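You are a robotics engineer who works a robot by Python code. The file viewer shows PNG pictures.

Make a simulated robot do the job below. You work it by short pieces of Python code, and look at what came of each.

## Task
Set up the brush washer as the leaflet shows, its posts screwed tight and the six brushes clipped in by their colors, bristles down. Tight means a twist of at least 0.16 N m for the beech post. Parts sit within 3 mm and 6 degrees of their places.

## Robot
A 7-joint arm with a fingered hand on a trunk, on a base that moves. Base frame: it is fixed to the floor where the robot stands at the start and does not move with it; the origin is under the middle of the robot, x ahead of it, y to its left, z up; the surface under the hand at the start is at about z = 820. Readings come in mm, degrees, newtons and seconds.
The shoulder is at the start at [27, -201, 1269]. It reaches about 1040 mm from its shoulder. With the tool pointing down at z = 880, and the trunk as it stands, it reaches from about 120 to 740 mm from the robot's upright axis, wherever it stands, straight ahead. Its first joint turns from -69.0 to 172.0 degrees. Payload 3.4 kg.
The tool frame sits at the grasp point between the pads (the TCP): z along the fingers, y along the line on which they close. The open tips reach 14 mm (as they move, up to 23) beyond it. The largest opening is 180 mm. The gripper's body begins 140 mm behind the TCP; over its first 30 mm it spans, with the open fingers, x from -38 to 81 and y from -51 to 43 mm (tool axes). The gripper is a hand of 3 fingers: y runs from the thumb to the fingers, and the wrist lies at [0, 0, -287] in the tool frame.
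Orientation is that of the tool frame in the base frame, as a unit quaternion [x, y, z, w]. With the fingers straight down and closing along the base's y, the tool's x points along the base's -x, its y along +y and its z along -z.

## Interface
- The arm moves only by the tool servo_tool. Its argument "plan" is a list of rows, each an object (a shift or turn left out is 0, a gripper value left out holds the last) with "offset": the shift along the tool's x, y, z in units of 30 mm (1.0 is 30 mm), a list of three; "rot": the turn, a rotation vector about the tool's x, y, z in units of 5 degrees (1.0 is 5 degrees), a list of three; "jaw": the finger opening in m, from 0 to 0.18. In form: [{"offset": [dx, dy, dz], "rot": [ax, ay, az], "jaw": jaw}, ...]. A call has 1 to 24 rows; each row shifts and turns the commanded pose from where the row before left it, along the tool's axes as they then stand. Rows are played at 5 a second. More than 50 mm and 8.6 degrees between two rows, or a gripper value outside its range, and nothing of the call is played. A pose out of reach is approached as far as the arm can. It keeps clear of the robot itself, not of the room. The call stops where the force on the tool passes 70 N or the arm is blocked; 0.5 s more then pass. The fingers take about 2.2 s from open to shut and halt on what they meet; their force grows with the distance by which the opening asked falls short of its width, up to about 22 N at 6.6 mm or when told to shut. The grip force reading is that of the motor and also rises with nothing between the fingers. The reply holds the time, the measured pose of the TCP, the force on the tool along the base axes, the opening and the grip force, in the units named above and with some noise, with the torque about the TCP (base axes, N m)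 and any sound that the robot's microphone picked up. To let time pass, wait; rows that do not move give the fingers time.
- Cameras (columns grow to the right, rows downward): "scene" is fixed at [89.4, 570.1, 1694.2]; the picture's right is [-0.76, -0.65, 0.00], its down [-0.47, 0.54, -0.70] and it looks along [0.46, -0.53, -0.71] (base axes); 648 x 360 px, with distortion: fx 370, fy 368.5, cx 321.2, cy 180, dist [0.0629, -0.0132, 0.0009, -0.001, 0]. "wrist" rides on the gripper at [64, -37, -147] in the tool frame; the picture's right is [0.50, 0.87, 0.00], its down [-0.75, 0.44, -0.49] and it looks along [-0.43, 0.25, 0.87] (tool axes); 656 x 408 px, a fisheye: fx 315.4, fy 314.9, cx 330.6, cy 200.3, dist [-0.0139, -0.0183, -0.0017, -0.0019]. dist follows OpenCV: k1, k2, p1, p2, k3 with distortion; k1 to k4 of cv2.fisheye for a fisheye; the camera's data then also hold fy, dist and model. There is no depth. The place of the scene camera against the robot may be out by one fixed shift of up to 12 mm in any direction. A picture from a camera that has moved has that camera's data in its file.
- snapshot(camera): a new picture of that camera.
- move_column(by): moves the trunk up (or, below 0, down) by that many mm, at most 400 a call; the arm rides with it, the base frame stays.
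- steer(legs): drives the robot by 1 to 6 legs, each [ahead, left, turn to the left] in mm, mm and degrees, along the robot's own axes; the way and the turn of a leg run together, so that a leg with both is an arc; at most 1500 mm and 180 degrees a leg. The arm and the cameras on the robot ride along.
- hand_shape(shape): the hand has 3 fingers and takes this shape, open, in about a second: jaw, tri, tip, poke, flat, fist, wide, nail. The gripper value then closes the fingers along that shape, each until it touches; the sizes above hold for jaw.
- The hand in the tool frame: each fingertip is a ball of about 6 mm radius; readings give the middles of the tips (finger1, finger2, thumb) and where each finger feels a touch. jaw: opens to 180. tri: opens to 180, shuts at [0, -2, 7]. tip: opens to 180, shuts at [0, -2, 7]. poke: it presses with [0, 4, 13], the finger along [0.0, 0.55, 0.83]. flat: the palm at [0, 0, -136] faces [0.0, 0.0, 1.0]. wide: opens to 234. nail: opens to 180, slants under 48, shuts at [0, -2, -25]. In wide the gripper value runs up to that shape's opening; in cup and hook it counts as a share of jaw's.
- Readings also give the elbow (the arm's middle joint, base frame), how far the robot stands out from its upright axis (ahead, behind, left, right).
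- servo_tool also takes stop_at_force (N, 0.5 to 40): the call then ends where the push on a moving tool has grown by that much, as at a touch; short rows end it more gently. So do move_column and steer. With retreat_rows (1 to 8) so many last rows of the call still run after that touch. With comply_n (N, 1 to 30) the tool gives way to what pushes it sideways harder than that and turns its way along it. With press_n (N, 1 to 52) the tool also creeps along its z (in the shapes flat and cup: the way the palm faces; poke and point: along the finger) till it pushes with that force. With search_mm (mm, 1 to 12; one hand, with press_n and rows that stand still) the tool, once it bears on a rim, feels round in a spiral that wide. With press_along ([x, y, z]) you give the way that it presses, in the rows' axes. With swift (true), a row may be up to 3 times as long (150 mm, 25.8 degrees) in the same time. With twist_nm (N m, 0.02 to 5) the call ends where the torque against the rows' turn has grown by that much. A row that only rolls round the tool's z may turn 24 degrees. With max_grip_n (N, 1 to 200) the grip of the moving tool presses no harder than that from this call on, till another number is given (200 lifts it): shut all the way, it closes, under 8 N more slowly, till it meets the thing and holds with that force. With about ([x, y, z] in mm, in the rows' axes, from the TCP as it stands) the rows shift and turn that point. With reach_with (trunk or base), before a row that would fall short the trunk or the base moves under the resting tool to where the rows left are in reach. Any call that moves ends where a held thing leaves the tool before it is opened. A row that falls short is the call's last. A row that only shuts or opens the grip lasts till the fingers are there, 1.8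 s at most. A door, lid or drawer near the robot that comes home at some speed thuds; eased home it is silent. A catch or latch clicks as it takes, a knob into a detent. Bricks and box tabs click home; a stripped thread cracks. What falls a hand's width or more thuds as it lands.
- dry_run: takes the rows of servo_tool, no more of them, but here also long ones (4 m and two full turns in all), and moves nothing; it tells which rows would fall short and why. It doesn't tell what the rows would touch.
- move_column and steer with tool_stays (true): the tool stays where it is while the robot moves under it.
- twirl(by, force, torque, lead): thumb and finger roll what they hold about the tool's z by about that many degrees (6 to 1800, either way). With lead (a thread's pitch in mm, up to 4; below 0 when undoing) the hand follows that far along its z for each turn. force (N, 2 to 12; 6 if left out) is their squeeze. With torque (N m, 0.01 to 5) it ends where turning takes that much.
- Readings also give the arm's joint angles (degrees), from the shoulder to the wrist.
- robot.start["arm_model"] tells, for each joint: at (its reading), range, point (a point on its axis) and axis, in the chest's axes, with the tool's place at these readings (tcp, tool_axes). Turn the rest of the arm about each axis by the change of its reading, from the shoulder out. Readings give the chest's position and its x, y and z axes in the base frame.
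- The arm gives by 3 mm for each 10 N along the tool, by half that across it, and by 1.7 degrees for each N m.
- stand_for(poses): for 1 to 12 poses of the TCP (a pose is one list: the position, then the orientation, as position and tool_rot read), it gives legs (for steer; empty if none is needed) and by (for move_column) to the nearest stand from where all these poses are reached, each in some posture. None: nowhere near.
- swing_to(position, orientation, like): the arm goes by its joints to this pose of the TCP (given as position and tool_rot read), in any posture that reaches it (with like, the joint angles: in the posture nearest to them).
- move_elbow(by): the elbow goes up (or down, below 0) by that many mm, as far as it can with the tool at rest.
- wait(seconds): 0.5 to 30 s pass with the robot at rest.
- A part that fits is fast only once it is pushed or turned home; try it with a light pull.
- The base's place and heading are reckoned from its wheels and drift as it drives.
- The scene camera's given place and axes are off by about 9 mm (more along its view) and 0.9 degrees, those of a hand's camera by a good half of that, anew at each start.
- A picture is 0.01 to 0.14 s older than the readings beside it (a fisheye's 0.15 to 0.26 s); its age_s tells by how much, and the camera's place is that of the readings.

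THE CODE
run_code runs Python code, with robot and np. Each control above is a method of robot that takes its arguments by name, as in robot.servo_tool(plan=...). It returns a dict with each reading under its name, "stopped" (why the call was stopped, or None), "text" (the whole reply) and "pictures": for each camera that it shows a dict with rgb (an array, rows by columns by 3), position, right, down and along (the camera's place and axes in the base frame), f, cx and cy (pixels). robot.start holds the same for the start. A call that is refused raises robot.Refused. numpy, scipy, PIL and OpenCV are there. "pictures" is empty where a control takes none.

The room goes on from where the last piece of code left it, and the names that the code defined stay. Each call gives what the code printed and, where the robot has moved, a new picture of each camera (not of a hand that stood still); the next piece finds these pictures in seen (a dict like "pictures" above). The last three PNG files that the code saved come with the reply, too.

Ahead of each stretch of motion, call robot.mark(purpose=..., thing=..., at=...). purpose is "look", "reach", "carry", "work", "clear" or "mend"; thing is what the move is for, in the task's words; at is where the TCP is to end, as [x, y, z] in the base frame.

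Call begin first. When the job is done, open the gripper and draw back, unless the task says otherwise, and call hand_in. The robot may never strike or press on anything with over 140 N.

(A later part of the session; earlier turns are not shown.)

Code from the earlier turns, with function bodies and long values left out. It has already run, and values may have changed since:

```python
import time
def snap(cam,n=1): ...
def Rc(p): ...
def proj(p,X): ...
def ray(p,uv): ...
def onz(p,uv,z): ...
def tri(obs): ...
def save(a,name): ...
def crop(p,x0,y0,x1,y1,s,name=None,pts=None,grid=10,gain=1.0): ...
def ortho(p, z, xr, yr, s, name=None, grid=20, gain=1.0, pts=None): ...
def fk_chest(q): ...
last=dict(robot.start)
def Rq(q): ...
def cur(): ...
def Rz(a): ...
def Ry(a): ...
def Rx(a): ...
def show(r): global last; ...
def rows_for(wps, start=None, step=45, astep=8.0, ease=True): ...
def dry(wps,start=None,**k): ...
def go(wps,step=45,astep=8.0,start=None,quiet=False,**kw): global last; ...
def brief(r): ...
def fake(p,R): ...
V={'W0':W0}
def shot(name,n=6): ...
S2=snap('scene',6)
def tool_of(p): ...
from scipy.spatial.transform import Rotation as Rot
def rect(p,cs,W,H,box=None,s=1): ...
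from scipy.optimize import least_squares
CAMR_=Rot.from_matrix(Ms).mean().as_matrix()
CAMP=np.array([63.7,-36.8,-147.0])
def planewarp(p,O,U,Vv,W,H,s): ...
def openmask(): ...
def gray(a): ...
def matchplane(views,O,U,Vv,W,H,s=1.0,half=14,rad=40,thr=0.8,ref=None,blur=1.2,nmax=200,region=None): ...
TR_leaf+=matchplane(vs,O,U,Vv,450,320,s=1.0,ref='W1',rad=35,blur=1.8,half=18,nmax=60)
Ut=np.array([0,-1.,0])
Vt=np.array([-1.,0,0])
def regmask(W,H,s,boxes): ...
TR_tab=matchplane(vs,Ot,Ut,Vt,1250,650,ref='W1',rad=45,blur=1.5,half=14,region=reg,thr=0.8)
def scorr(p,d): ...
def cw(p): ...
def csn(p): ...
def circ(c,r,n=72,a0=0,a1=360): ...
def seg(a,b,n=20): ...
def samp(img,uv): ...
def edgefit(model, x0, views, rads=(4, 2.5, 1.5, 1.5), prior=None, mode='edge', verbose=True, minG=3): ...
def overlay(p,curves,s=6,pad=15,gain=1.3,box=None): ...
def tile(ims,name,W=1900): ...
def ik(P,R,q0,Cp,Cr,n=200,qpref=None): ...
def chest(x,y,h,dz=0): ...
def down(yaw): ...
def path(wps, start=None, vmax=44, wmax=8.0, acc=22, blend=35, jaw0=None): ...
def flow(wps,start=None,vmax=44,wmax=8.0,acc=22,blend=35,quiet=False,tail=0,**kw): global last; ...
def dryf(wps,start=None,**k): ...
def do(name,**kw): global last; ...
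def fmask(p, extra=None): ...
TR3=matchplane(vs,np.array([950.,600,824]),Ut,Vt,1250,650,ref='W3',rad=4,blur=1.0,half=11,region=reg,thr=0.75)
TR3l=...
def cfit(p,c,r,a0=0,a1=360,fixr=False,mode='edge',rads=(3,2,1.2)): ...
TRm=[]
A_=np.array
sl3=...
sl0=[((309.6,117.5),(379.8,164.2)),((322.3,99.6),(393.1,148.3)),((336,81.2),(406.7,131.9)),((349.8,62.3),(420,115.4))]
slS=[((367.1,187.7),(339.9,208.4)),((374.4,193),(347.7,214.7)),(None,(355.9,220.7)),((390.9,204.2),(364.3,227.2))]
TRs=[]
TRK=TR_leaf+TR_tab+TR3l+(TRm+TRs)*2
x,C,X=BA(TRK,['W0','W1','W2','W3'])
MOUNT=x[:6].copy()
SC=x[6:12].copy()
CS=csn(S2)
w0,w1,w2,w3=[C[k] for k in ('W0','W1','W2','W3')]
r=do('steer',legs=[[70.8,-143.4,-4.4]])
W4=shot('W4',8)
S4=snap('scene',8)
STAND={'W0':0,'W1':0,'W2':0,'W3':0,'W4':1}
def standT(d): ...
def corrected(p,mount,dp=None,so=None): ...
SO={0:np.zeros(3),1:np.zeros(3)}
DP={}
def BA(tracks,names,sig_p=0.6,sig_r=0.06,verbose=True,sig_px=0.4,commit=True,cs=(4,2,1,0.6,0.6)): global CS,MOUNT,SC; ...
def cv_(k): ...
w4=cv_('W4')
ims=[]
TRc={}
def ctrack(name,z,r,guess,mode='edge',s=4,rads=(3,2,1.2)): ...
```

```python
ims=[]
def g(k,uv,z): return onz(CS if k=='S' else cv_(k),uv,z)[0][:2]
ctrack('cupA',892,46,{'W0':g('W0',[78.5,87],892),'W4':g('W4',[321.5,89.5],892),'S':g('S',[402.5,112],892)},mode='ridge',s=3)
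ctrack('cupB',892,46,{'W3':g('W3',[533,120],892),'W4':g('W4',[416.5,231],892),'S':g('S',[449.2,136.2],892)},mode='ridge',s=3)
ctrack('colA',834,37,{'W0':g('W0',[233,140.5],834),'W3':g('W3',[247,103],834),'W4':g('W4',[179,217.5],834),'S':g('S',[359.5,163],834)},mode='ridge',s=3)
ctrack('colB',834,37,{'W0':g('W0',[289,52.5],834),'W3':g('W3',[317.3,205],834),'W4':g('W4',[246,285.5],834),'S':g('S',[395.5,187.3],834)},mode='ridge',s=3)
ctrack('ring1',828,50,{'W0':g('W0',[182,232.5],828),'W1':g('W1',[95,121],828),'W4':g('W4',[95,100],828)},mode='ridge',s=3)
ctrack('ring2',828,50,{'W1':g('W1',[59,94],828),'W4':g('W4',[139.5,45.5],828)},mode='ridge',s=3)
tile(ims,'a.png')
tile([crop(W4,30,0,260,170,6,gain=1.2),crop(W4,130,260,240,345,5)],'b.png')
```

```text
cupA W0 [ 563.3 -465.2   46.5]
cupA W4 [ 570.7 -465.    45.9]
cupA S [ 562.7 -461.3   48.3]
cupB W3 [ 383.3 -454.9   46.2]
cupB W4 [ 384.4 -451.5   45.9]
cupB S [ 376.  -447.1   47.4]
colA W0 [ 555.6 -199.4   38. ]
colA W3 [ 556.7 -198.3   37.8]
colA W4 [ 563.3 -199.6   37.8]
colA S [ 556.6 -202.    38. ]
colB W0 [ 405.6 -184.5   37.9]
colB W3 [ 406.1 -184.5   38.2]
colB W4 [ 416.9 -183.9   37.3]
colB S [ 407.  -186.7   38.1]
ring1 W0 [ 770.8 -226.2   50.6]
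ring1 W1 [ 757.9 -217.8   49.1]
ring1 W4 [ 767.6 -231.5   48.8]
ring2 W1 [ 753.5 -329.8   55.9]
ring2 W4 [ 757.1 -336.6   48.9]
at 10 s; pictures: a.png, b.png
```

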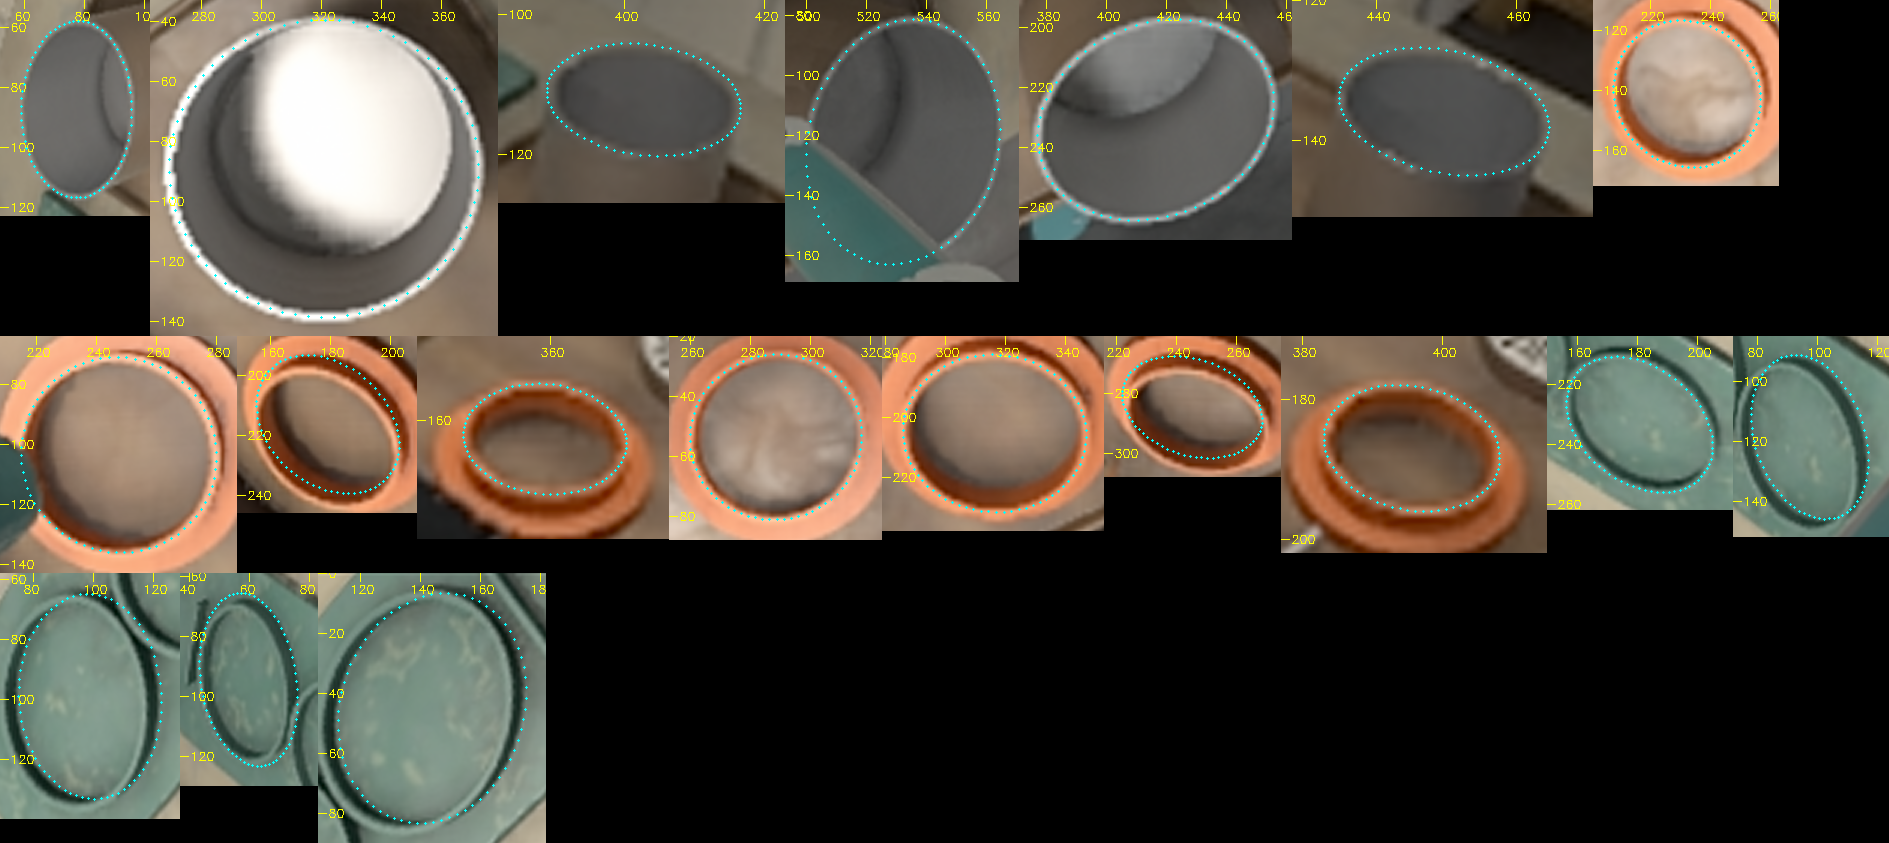

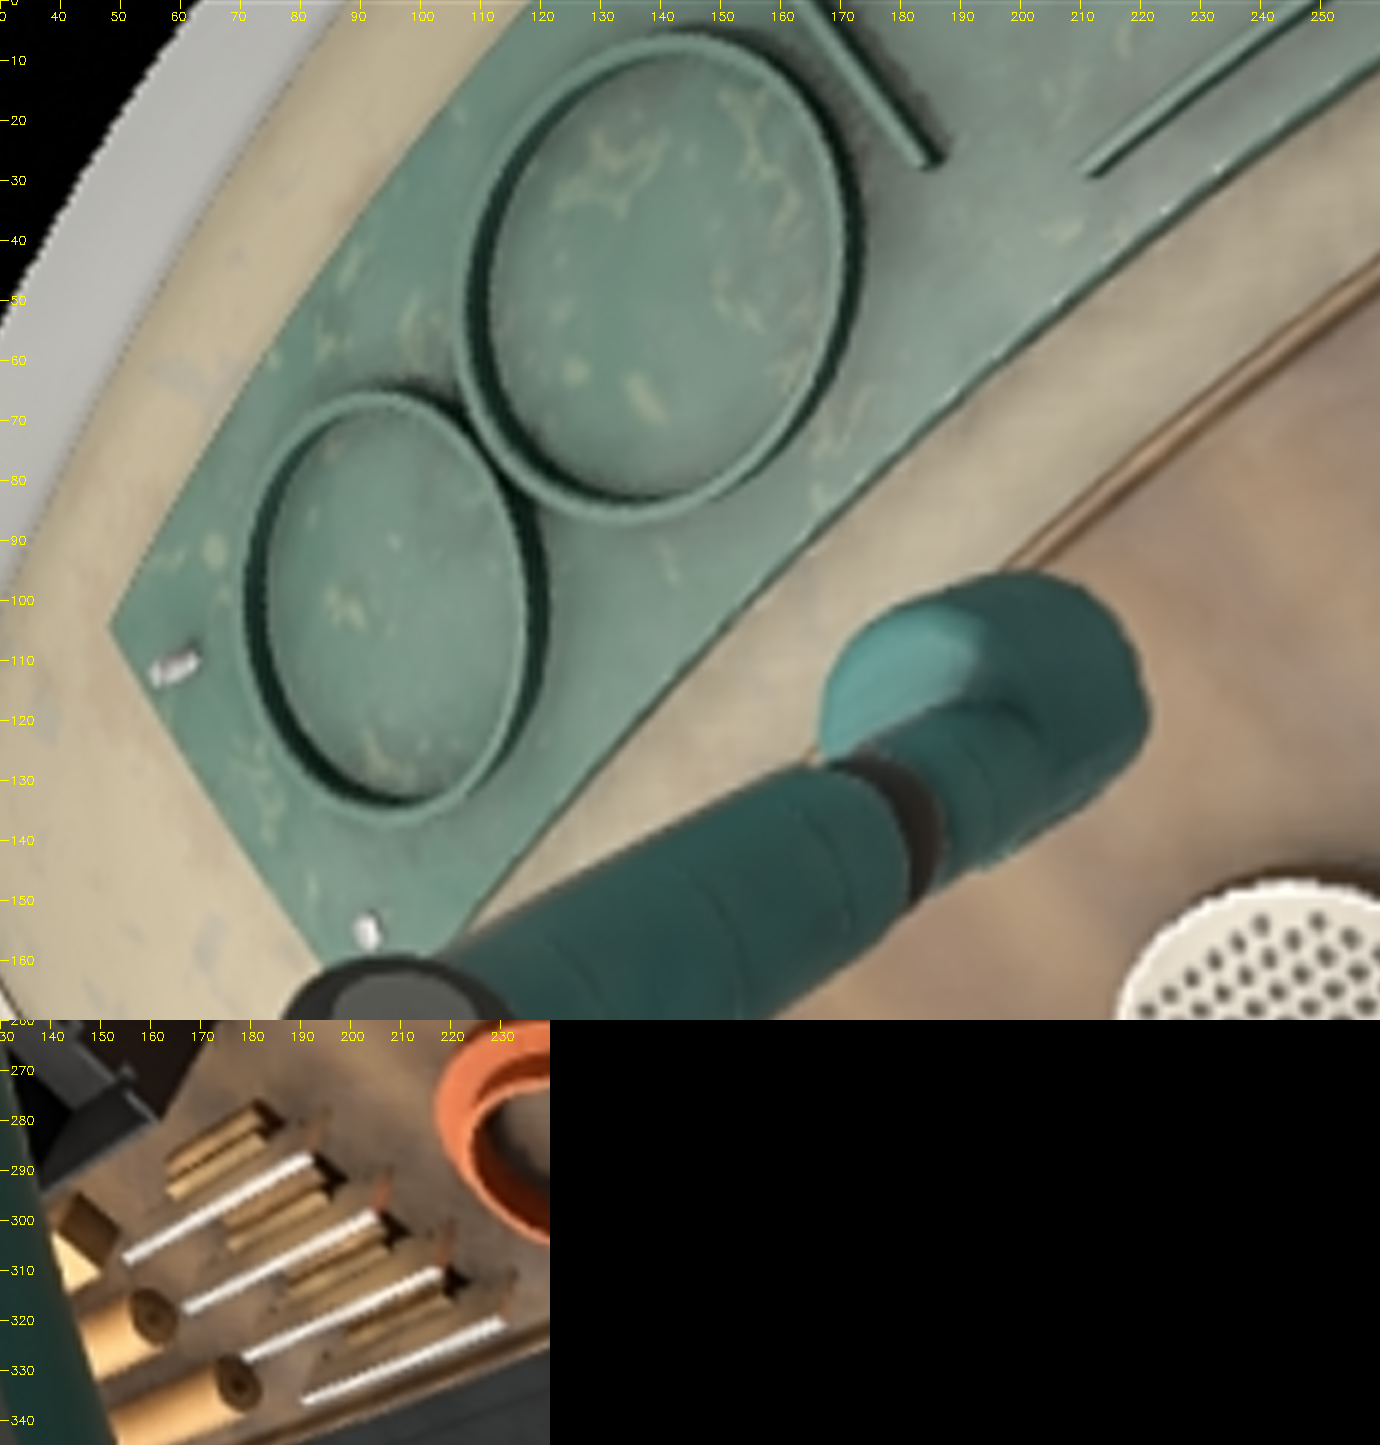

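```python
sl4=[((192.2,287.4),(154.8,307.8)),((205.8,298.6),(167,318.2)),((218.2,310),(178.8,327.6)),((230.6,320.4),(190.6,336.2))]
for i in range(4):
    for j in range(2): TRs[2*i+j]['W4']=A_(sl4[i][j])
TRs[-1]['W4']=A_([91.3,155.3]); TRs[-1]['W1']=A_([130.3,116.3])
for k in ('ring1','ring2'): TRc.pop(k,None)
for k in ('colA','colB'): TRc[k].pop('W4',None)
for k in ('cupA','cupB'): TRc[k].pop('S',None)
for t in TRs+list(TRc.values()): t['w']=2.
reg=regmask(1250,650,1.5,[(735,805,-258,-188),(725,795,-365,-295),(740,840,-172,-140)])
vs={'W0':w0,'W4':w4,'W1':w1}
TR4=matchplane(vs,np.array([950.,600,822]),Ut,Vt,1250,650,s=1.5,ref='W4',rad=15,blur=1.5,half=14,region=reg,thr=0.75,nmax=30)
print(len(TR4))
def alltracks(): return TR_leaf+TR_tab+TR3l+TRs+list(TRc.values())+TR4
x,C,X,tk=BA(alltracks(),['W0','W1','W2','W3','W4'])
def rep(C,X,tk,sub):
    for t in sub:
        i=[j for j,u in enumerate(tk) if u is t]
        if i: print(X[i[0]].round(1),{k:(proj(C[k],X[i[0]])[0]-t[k]).round(1).tolist() for k in t if k in C})
print(list(TRc)); rep(C,X,tk,TRs+list(TRc.values())+TR4)
```

```text
12
mount [ 4.33  0.79  4.86  0.26 -0.02 -0.24] +- [0.86 0.7  2.03 0.07 0.08 0.13]
scene [ -6.54 -11.59 -28.73  -0.14   0.62  -0.39]
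W0 [ 0.35  0.11  1.11  0.03 -0.07  0.08] 153 med px 0.1
W1 [-1.25  0.25 -1.05 -0.06  0.13  0.12] 204 med px 0.08
W2 [ 0.79 -0.28  0.53 -0.   -0.07  0.  ] 155 med px 0.06
W3 [ 0.14 -0.04  0.2   0.   -0.01 -0.2 ] 32 med px 0.18
W4 [-0.   -0.01 -0.73  0.    0.01  0.  ] 25 med px 0.11
stand 1 [-2.42 -3.56  0.19] +- [1.07 1.24 0.09]
['sieveA', 'sieveB', 'cupA', 'cupB', 'colA', 'colB']
[ 467.4 -117.4  846.7] {'W3': [0.0, -0.1], 'W0': [0.1, -0.3], 'S': [-0.2, -0.1], 'W4': [-0.6, 0.2]}
[477.6   1.3 847.5] {'W3': [0.1, -0.1], 'W0': [-0.1, 0.6], 'S': [-0.0, 0.1], 'W4': [0.1, 0.2]}
[ 437.3 -115.2  845.9] {'W3': [-0.1, -0.1], 'W0': [0.1, -0.7], 'S': [0.3, 0.0], 'W4': [-0.7, 0.3]}
[447.    3.9 847.3] {'W3': [0.1, 0.0], 'W0': [0.1, 0.1], 'S': [0.1, -0.1], 'W4': [0.1, -0.1]}
[ 407.1 -112.5  845.9] {'W3': [-0.1, 0.1], 'W0': [-0.1, -0.6], 'W4': [-0.2, -0.1]}
[417.    6.4 847. ] {'W3': [0.2, 0.2], 'W0': [-0.0, 0.1], 'S': [-0.1, -0.0], 'W4': [0.1, -0.1]}
[ 376.8 -109.9  846.3] {'W3': [-0.6, -0.1], 'W0': [-0.0, -0.3], 'S': [0.0, -0.1], 'W4': [-0.0, -0.0]}
[386.9   8.6 846.8] {'W3': [-0.0, -0.2], 'W0': [0.1, -0.1], 'S': [-0.2, -0.3], 'W4': [-0.0, 0.1]}
[ 396.2 -311.3  877.2] {'W3': [-0.2, -0.0], 'W0': [-0.1, -0.2]}
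[ 726.2 -150.   823.4] {'W3': [1.0, -0.9], 'W0': [0.1, 0.2], 'S': [-0.2, 0.1], 'W4': [0.1, 0.1], 'W1': [-0.1, 0.0]}
[ 533.6 -321.2  829.5] {'W3': [0.3, 0.3], 'S': [-0.3, -0.1], 'W4': [-0.2, -0.2]}
[ 396.8 -310.4  828.6] {'W0': [-0.2, 0.3], 'W3': [-0.2, 0.6], 'S': [0.1, 0.1], 'W4': [0.2, -0.2]}
[ 568.1 -467.7  889.8] {'W0': [0.1, 0.8], 'W4': [0.1, 0.0]}
[ 381.4 -455.   890.8] {'W3': [0.1, 0.1], 'W4': [-0.1, -0.1]}
[ 556.2 -198.8  837.9] {'W0': [-0.1, 0.4], 'W3': [0.2, 0.1], 'S': [-0.2, 0.3]}
[ 406.7 -184.5  837.2] {'W0': [-0.1, 0.0], 'W3': [0.0, 0.1], 'S': [0.0, 0.5]}
[ 732.3 -257.3  826.8] {'W4': [0.1, 0.0], 'W0': [-0.0, 0.1]}
[ 757.9 -305.   823. ] {'W4': [0.1, 0.1], 'W0': [-0.1, -0.1], 'W1': [0.0, 0.3]}
[ 777.5 -337.5  822.6] {'W4': [0.1, 0.0], 'W1': [-0.1, 0.2]}
[ 748.3 -312.1  822.4] {'W4': [0.0, 0.0], 'W0': [-0.0, 0.0], 'W1': [0.0, 0.0]}
[ 787.9 -212.7  822.7] {'W4': [0.0, 0.0], 'W0': [-0.0, 0.0]}
[ 787.9 -302.6  830.6] {'W4': [-0.1, -0.0], 'W0': [0.0, -0.2]}
[ 773.8 -214.2  822.7] {'W4': [0.0, 0.0], 'W0': [-0.0, -0.0], 'W1': [0.0, 0.1]}
[ 746.5 -190.4  823.2] {'W4': [-0.2, 0.0], 'W0': [-0.1, -0.2], 'W1': [1.1, -0.7]}
[ 777.7 -237.7  823. ] {'W4': [0.0, 0.0], 'W0': [-0.0, -0.1], 'W1': [-0.0, 0.2]}
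[ 791.5 -336.7  822.6] {'W4': [0.1, 0.0], 'W1': [-0.1, 0.2]}
[ 786.3 -346.   822.6] {'W4': [0.0, 0.0], 'W1': [-0.0, 0.1]}
[ 741.  -342.2  822.4] {'W4': [0.1, 0.0], 'W1': [-0.1, 0.3]}
at 10 s; pictures: none, as the robot has not moved
```

```python
w0,w1,w2,w3,w4=[C[k] for k in ('W0','W1','W2','W3','W4')]
ZP=822.7
def ringmodel(c,ri,ro,z0,z1,p,half=65):
    az=np.degrees(np.arctan2(p['position'][1]-c[1],p['position'][0]-c[0]))
    return [circ((c[0],c[1],z1),ro,30,az-half,az+half),circ((c[0],c[1],z0),ro,30,az-half,az+half),
            circ((c[0],c[1],z1),ri,30,az+180-half,az+180+half),circ((c[0],c[1],z0),ri,30,az+180-half,az+180+half)]
def rm(x,p):
    out=[]
    for c in (x[0:2],x[2:4]):
        m=ringmodel(c,x[4],x[5],ZP,x[6],p)
        out+=[(m[0],'-'),(m[1],'+'),(m[2],'+'),(m[3],'-')]
    return out
for vv in ([w4],[w0],[w1],[w0,w1,w4]):
    xr=edgefit(rm,[769.5,-225.5,759,-331.5,48.5,51.5,828],vv,rads=(3,2,1.5,1.2),prior=[20,20,20,20,3,3,5])
tile([overlay(p,rm(xr,p),s=5,pad=8) for p in (w4,w0,w1)]+[overlay(CS,rm(xr,CS),s=8,pad=8)],'a.png')
```

```text
[ 769.6 -225.4  758.8 -332.8   48.1   51.8  831.8] n 240 med 0.11
[ 769.4 -225.3  758.3 -332.9   48.4   51.9  831.7] n 173 med 0.1
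[ 768.9 -225.3  757.8 -332.1   48.2   51.8  831.9] n 218 med 0.11
[ 769.5 -225.3  758.7 -332.6   48.1   52.   831.7] n 616 med 0.11
at 10 s; pictures: a.png
```

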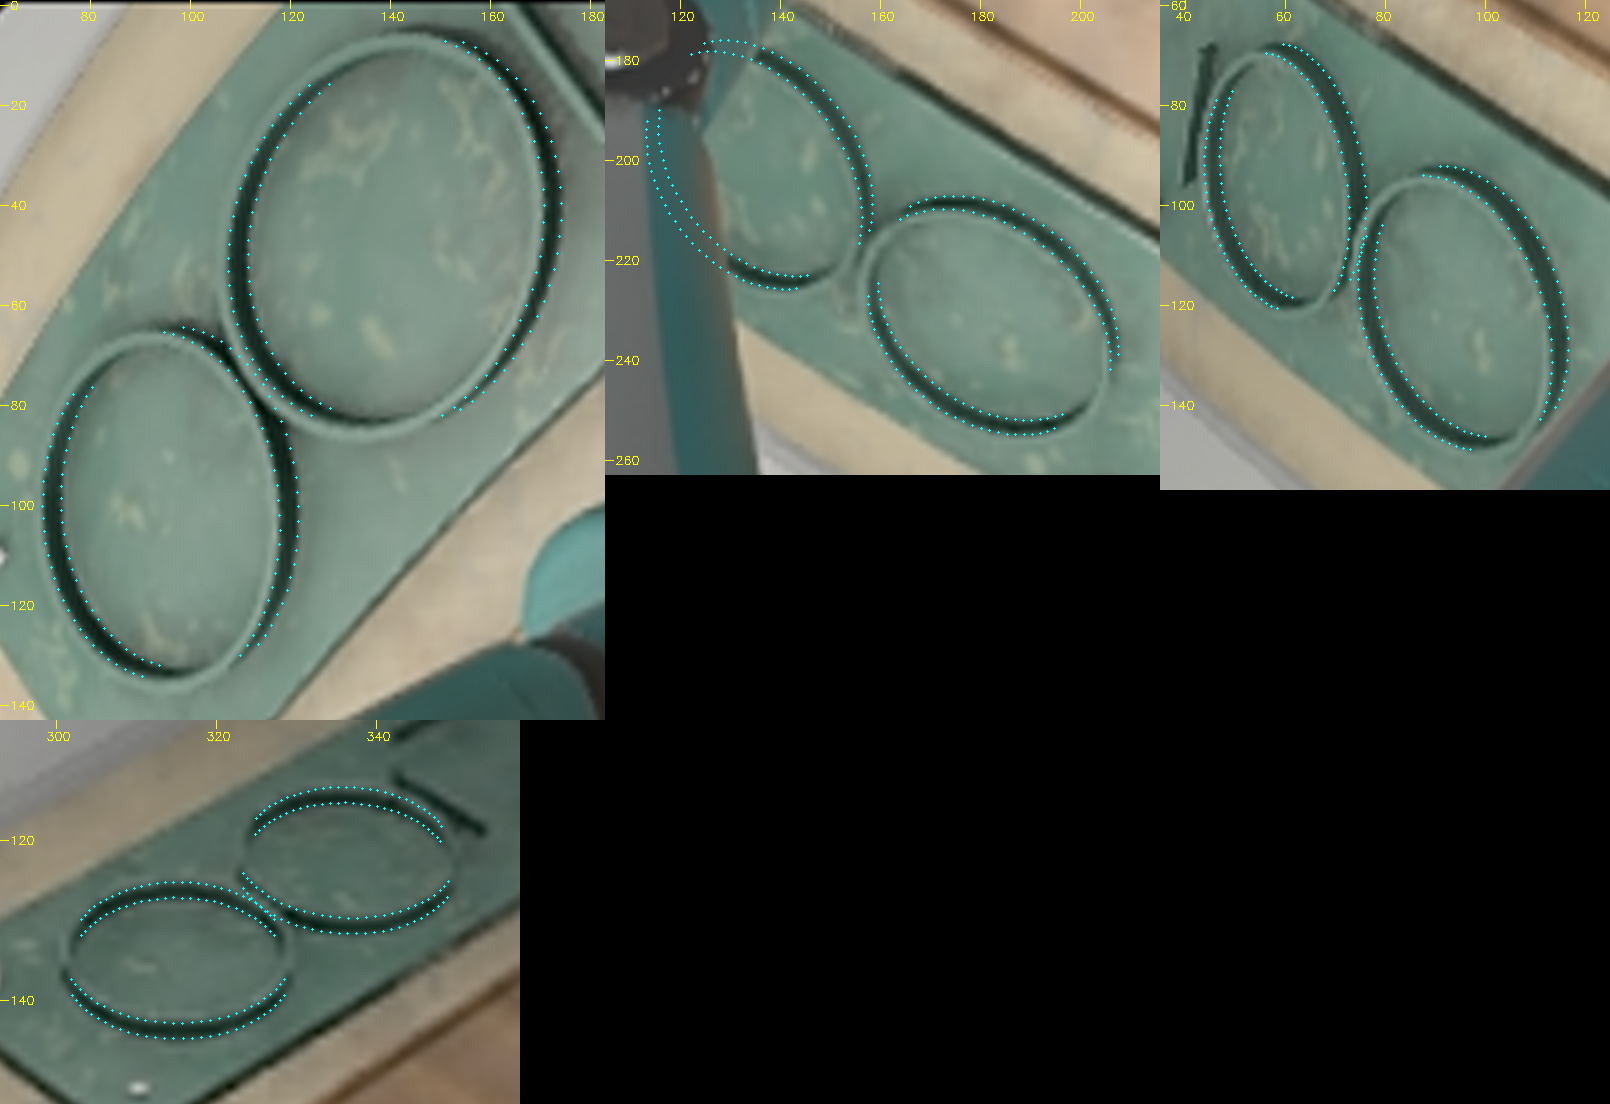

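```python
NOW=1
def w2o(P):
    R,t=standT(SO[NOW]); return R.T@(np.array(P,float)-t)
def o2w(P):
    R,t=standT(SO[NOW]); return R@np.array(P,float)+t
def w2oR(Rm): return standT(SO[NOW])[0].T@Rm
def shot(name,n=6,wait=0.35):
    time.sleep(wait)
    p=snap('wrist',n); V[name]=p; p['tool']=cur(); p['odo']=last['robot x, y, heading']; p['rd']={k:v for k,v in last.items() if k not in('pictures','text')}
    STAND[name]=NOW; p['mask']=fmask(p)
    return cv_(name)
def intool(p):
    f=dict(p); f['position']=CAMP+MOUNT[:3]; M=Rot.from_rotvec(np.radians(MOUNT[3:])).as_matrix()@CAMR_; f['right'],f['down'],f['along']=M.T; return f
def mark(purpose,thing,at): robot.mark(purpose=purpose,thing=thing,at=[round(float(v),1) for v in at])
RING=[A_([769.5,-225.3]),A_([758.7,-332.6])]
Pg=w2o([568.1,-467.7,872]); Rg=down(114)
mark('reach','cup',Pg)
flow([(Pg+[0,0,60],Rg,125),(Pg,Rg,125)])
print(cur()[0]-Pg)
r=robot.servo_tool(plan=[{'jaw':0.08},{}],max_grip_n=14); last=r; brief(r)
g1=shot('cupA_g')
crop(g1,0,0,656,408,2.8,'a.png',grid=20)
```

```text
t 11.5 stopped: None | pos [572.0, -462.0, 872.0] z [ 0.002 -0.001 -1.   ] y [-0.913 -0.408 -0.001] F [-0.5, -0.7, 0.3] T [0.01, 0.02, -0.03] open 123.2 gf 0.0
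   q [81.7, 56.8, -92.4, 91.6, -96.0, 79.7, 7.4] tips [[58.9, 34.0, 7.3], [-59.2, 33.5, 6.9], [1.0, -68.2, 7.4]]
    {"joints allow a turn about the tool's z of": [160.0, -170.0]}
[2.03061142e+00 2.04216186e+00 1.13686838e-13]
t 12.9 stopped: None | pos [572.0, -462.1, 872.0] z [ 0.002 -0.004 -1.   ] y [-0.913 -0.408 -0.   ] F [-0.1, 0.4, -0.6] T [0.01, 0.01, 0.01] open 86.0 gf 14.3
   q [81.7, 56.8, -92.4, 91.7, -96.0, 79.7, 7.4] tips [[43.9, 25.2, 7.3], [-43.7, 24.5, 7.3], [-0.7, -48.6, 7.5]]
    {'mean force': [-0.1, 0.33, -0.23], 'touch': [[40.2, 22.7, 6.6], [-41.3, 24.1, 7.5], [0.6, -44.8, 7.4]], "joints allow a turn about the tool's z of": [160.0, -170.0]}
at 13 s; pictures: scene, wrist, a.png
```

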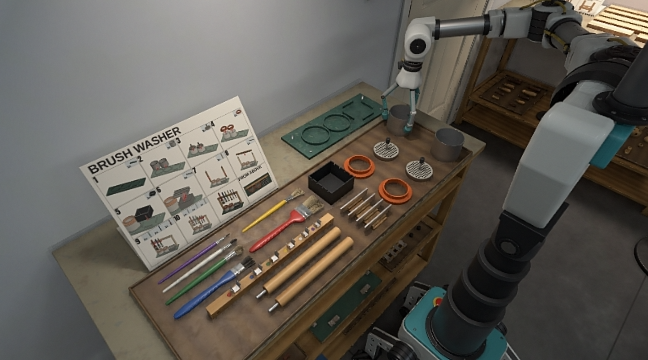

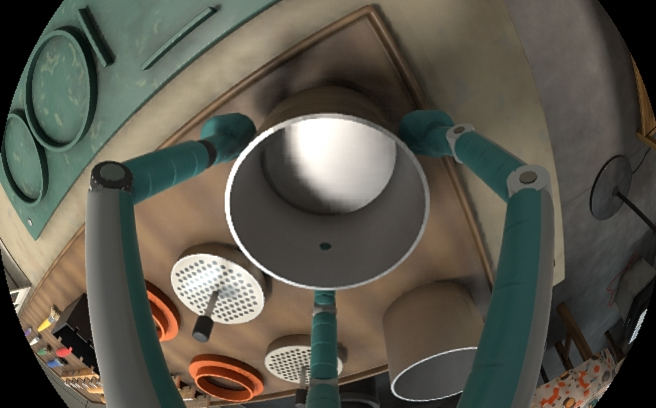

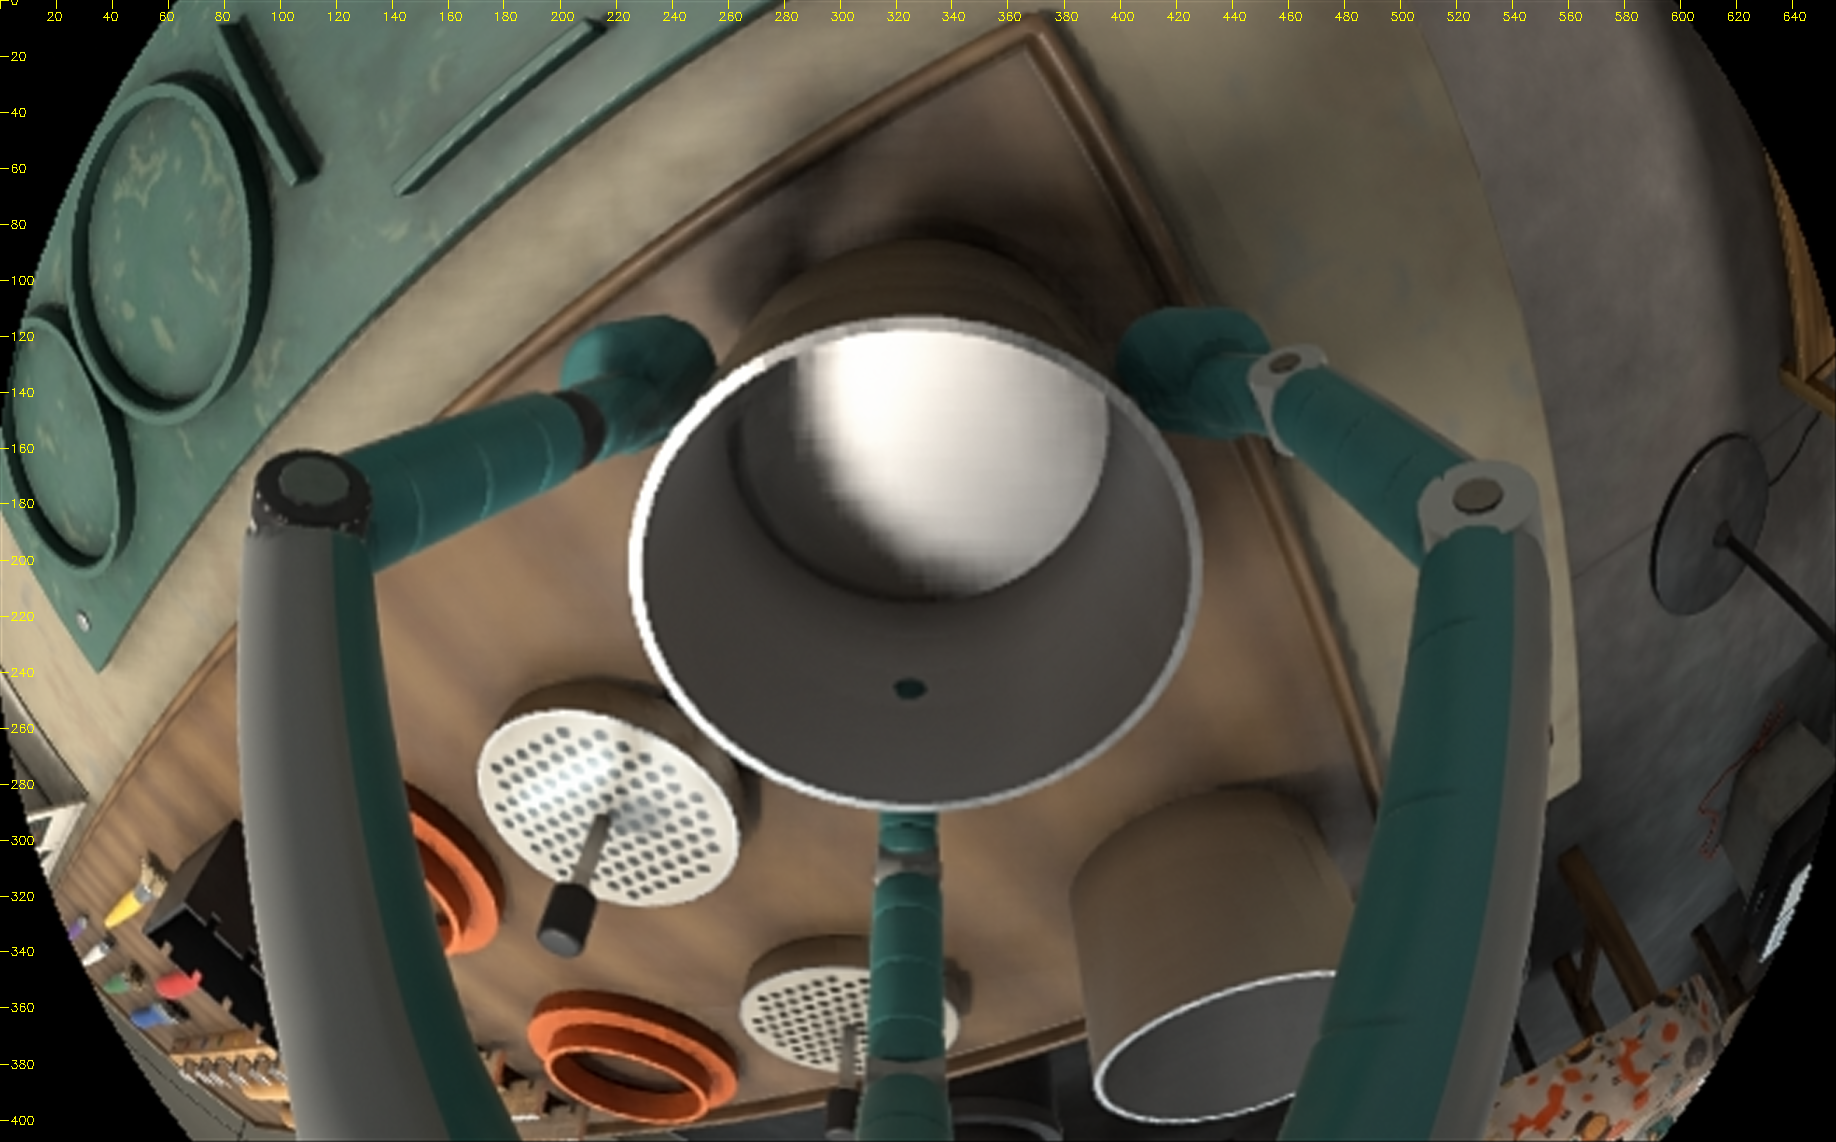

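```python
def tcirc(x,r,dz=0,n=90,a0=0,a1=360):
    # circle in tool frame: centre x[:3], tilt x[3:5] (deg); dz along its axis
    c=circ((0,0,dz),r,n,a0,a1); return c@Rot.from_rotvec(np.radians([x[3],x[4],0])).as_matrix().T+x[:3]
def cupfit(p,z0=-18):
    f=intool(p); f.pop('mask',None)
    m=lambda x,p:[(tcirc(x,x[5]),'ridge')]
    xx=edgefit(m,[0,0,z0,0,0,46.1],[f],rads=(8,5,3,2),prior=[20,20,20,5,5,0.1]); return xx,f,m
xc,f,m=cupfit(g1)
tile([overlay(f,m(xc,f)+[tcirc(xc,47,70,30,-80,20)],s=5,pad=10)],'a.png')
print('cup in world',g1['T'][0]+g1['T'][1]@xc[:3])
edgefit(rm,xr,[g1],rads=(4,3,2,1.2),prior=[20,20,20,20,1,1,1])
Ph=w2o([*RING[0],900]); Rp=down(114)
wp=[(cur()[0]+[0,0,45],None),(Ph+[-50,-60,25],Rp),(Ph,Rp)]
dryf(wp)
```

```text
[  1.7   0.8 -21.1   1.3  -2.3  46.1] n 96 med 0.28
cup in world [ 571.18831769 -468.01318351  892.56546585]
[ 771.8 -219.8  761.1 -328.5   48.3   52.7  832.5] n 169 med 0.15
10 rows; every row is in reach
at 13 s; pictures: scene, wrist, a.png
```

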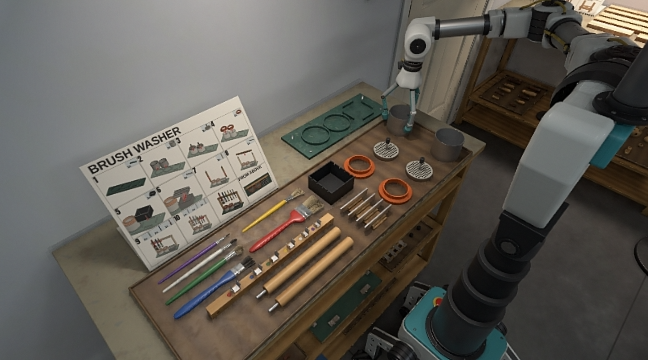

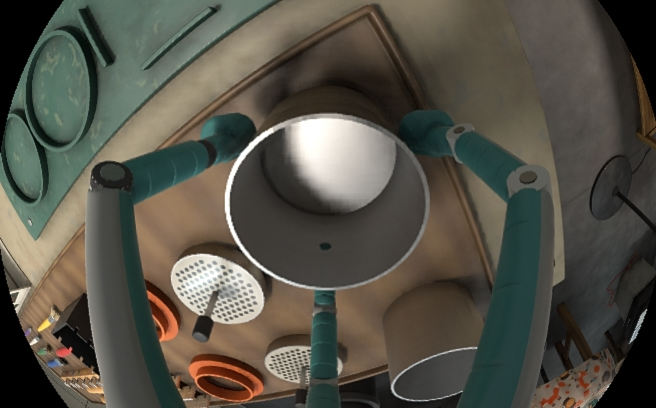

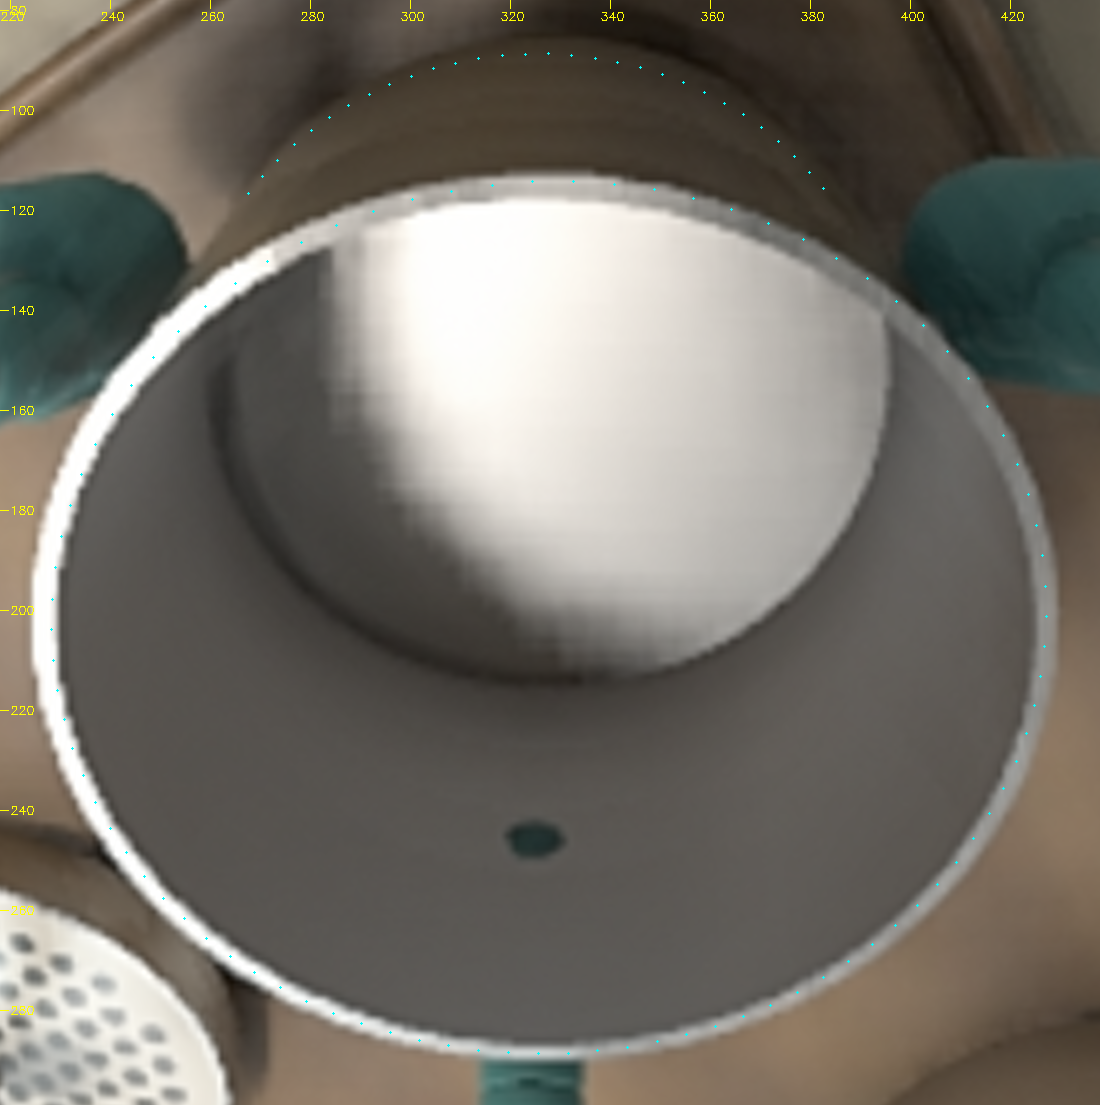

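```python
def platemask(s,holes=()):
    # flat parts of the plate's top, in the ortho frame (950,600)
    H,W=int(650*s),int(1250*s); Y,X=np.meshgrid(600-np.arange(W)/s,950-np.arange(H)/s)
    a=np.radians(-5.75); u=(X-764.1)*np.cos(a)+(Y+279)*np.sin(a); v=-(X-764.1)*np.sin(a)+(Y+279)*np.cos(a)
    m=(np.abs(u)<64)&(v<140)&(v>-250)
    for c in RING:
        d=np.hypot(X-c[0],Y-c[1]); m&=(d<33)|(d>68)
    m&=~((v<-95)&(v>-235)&((np.abs(u)>38)|(v>-130)|(v<-200)))
    return m.astype(np.uint8)
def tieplate(new,refs,s=1.5,half=14,thr=0.75,rad=14,nmax=40,z=None,mask=None):
    vs={k:cv_(k) for k in [new]+refs}
    tr=matchplane(vs,np.array([950.,600,z or ZP]),Ut,Vt,1250,650,s=s,ref=new,rad=rad,blur=1.5,half=half,region=platemask(s) if mask is None else mask,thr=thr,nmax=nmax)
    print(new,'ties',len(tr)); return tr
TR5=tieplate('cupA_g',['W4','W0','W1'])
ims=[]
ctrack('sieveA',829,43.8,{'cupA_g':g('cupA_g',[217,288],829)},s=3)
tile(ims,'a.png')
EXTRA=TR5
def alltracks(): return TR_leaf+TR_tab+TR3l+TRs+list(TRc.values())+TR4+EXTRA
NAMES=['W0','W1','W2','W3','W4','cupA_g']
x,C,X,tk=BA(alltracks(),NAMES); rep(C,X,tk,TR5+[TRc['sieveA']])
```

```text
cupA_g ties 14
sieveA cupA_g [ 531.  -314.9   44.4]
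mount [ 3.23  0.46  3.14  0.33  0.01 -0.35] +- [0.78 0.68 1.98 0.07 0.08 0.12]
scene [ -4.1  -13.79 -28.66  -0.25   0.71  -0.29]
W0 [ 0.7   0.58  1.19  0.05 -0.08  0.09] 159 med px 0.1
W1 [-1.54  0.2  -0.82 -0.08  0.13  0.12] 215 med px 0.08
W2 [ 0.64 -0.67  0.74 -0.01 -0.07  0.02] 155 med px 0.06
W3 [ 0.22 -0.07  0.48  0.01  0.   -0.23] 32 med px 0.15
W4 [ 0.05  0.62 -0.39  0.   -0.02  0.01] 38 med px 0.09
cupA_g [-0.06 -0.62 -1.13 -0.02  0.02 -0.01] 15 med px 0.08
stand 1 [-2.62 -2.5   0.15] +- [0.95 1.08 0.09]
[ 724.2 -152.1  828.3] {'cupA_g': [-0.1, -0.0], 'W0': [0.0, -0.1]}
[ 756.6 -303.7  827.6] {'cupA_g': [-0.0, 0.0], 'W4': [0.1, -0.0], 'W0': [-0.0, -0.0], 'W1': [0.0, 0.2]}
[ 776.7 -335.1  827.6] {'cupA_g': [0.1, 0.0], 'W4': [-0.1, -0.0], 'W1': [-0.1, 0.1]}
[ 741.9 -370.4  836.9] {'cupA_g': [-0.0, -0.1], 'W4': [0.3, 0.8]}
[ 746.9 -310.1  827.3] {'cupA_g': [0.1, 0.0], 'W4': [-0.1, 0.0], 'W0': [0.0, 0.1], 'W1': [-0.0, 0.0]}
[ 784.7 -344.2  827.6] {'cupA_g': [0.0, -0.1], 'W4': [-0.1, 0.1], 'W1': [-0.0, -0.0]}
[ 770.5 -354.4  827.4] {'cupA_g': [0.0, 0.0], 'W4': [0.0, 0.0], 'W1': [-0.1, 0.2]}
[ 741.2 -339.4  827.3] {'cupA_g': [0.0, -0.1], 'W4': [0.0, 0.1], 'W1': [-0.1, 0.1]}
[ 780.7 -316.6  827.5] {'cupA_g': [0.0, 0.1], 'W4': [0.0, -0.1], 'W1': [-0.0, 0.1]}
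[ 772.5 -213.1  827.3] {'cupA_g': [-0.1, 0.1], 'W4': [0.1, -0.1], 'W0': [0.0, -0.0], 'W1': [0.0, 0.0]}
[ 776.2 -236.9  827.5] {'cupA_g': [-0.0, 0.1], 'W4': [0.0, -0.1], 'W0': [0.0, -0.1], 'W1': [0.0, 0.1]}
[ 731.4 -342.4  828.5] {'cupA_g': [0.0, 0.0], 'W4': [-0.0, -0.0]}
[ 772.2 -311.7  827.6] {'cupA_g': [0.1, -0.1], 'W4': [-0.0, 0.1], 'W0': [0.0, 0.0], 'W1': [-0.1, 0.1]}
[ 753.3 -349.4  827.5] {'cupA_g': [0.1, 0.0], 'W4': [-0.1, 0.0], 'W1': [-0.1, 0.2]}
[ 534.  -320.3  835.7] {'W3': [0.5, 0.3], 'S': [-0.2, -0.4], 'W4': [-0.3, 0.2], 'cupA_g': [-0.0, -0.2]}
at 13 s; pictures: a.png
```

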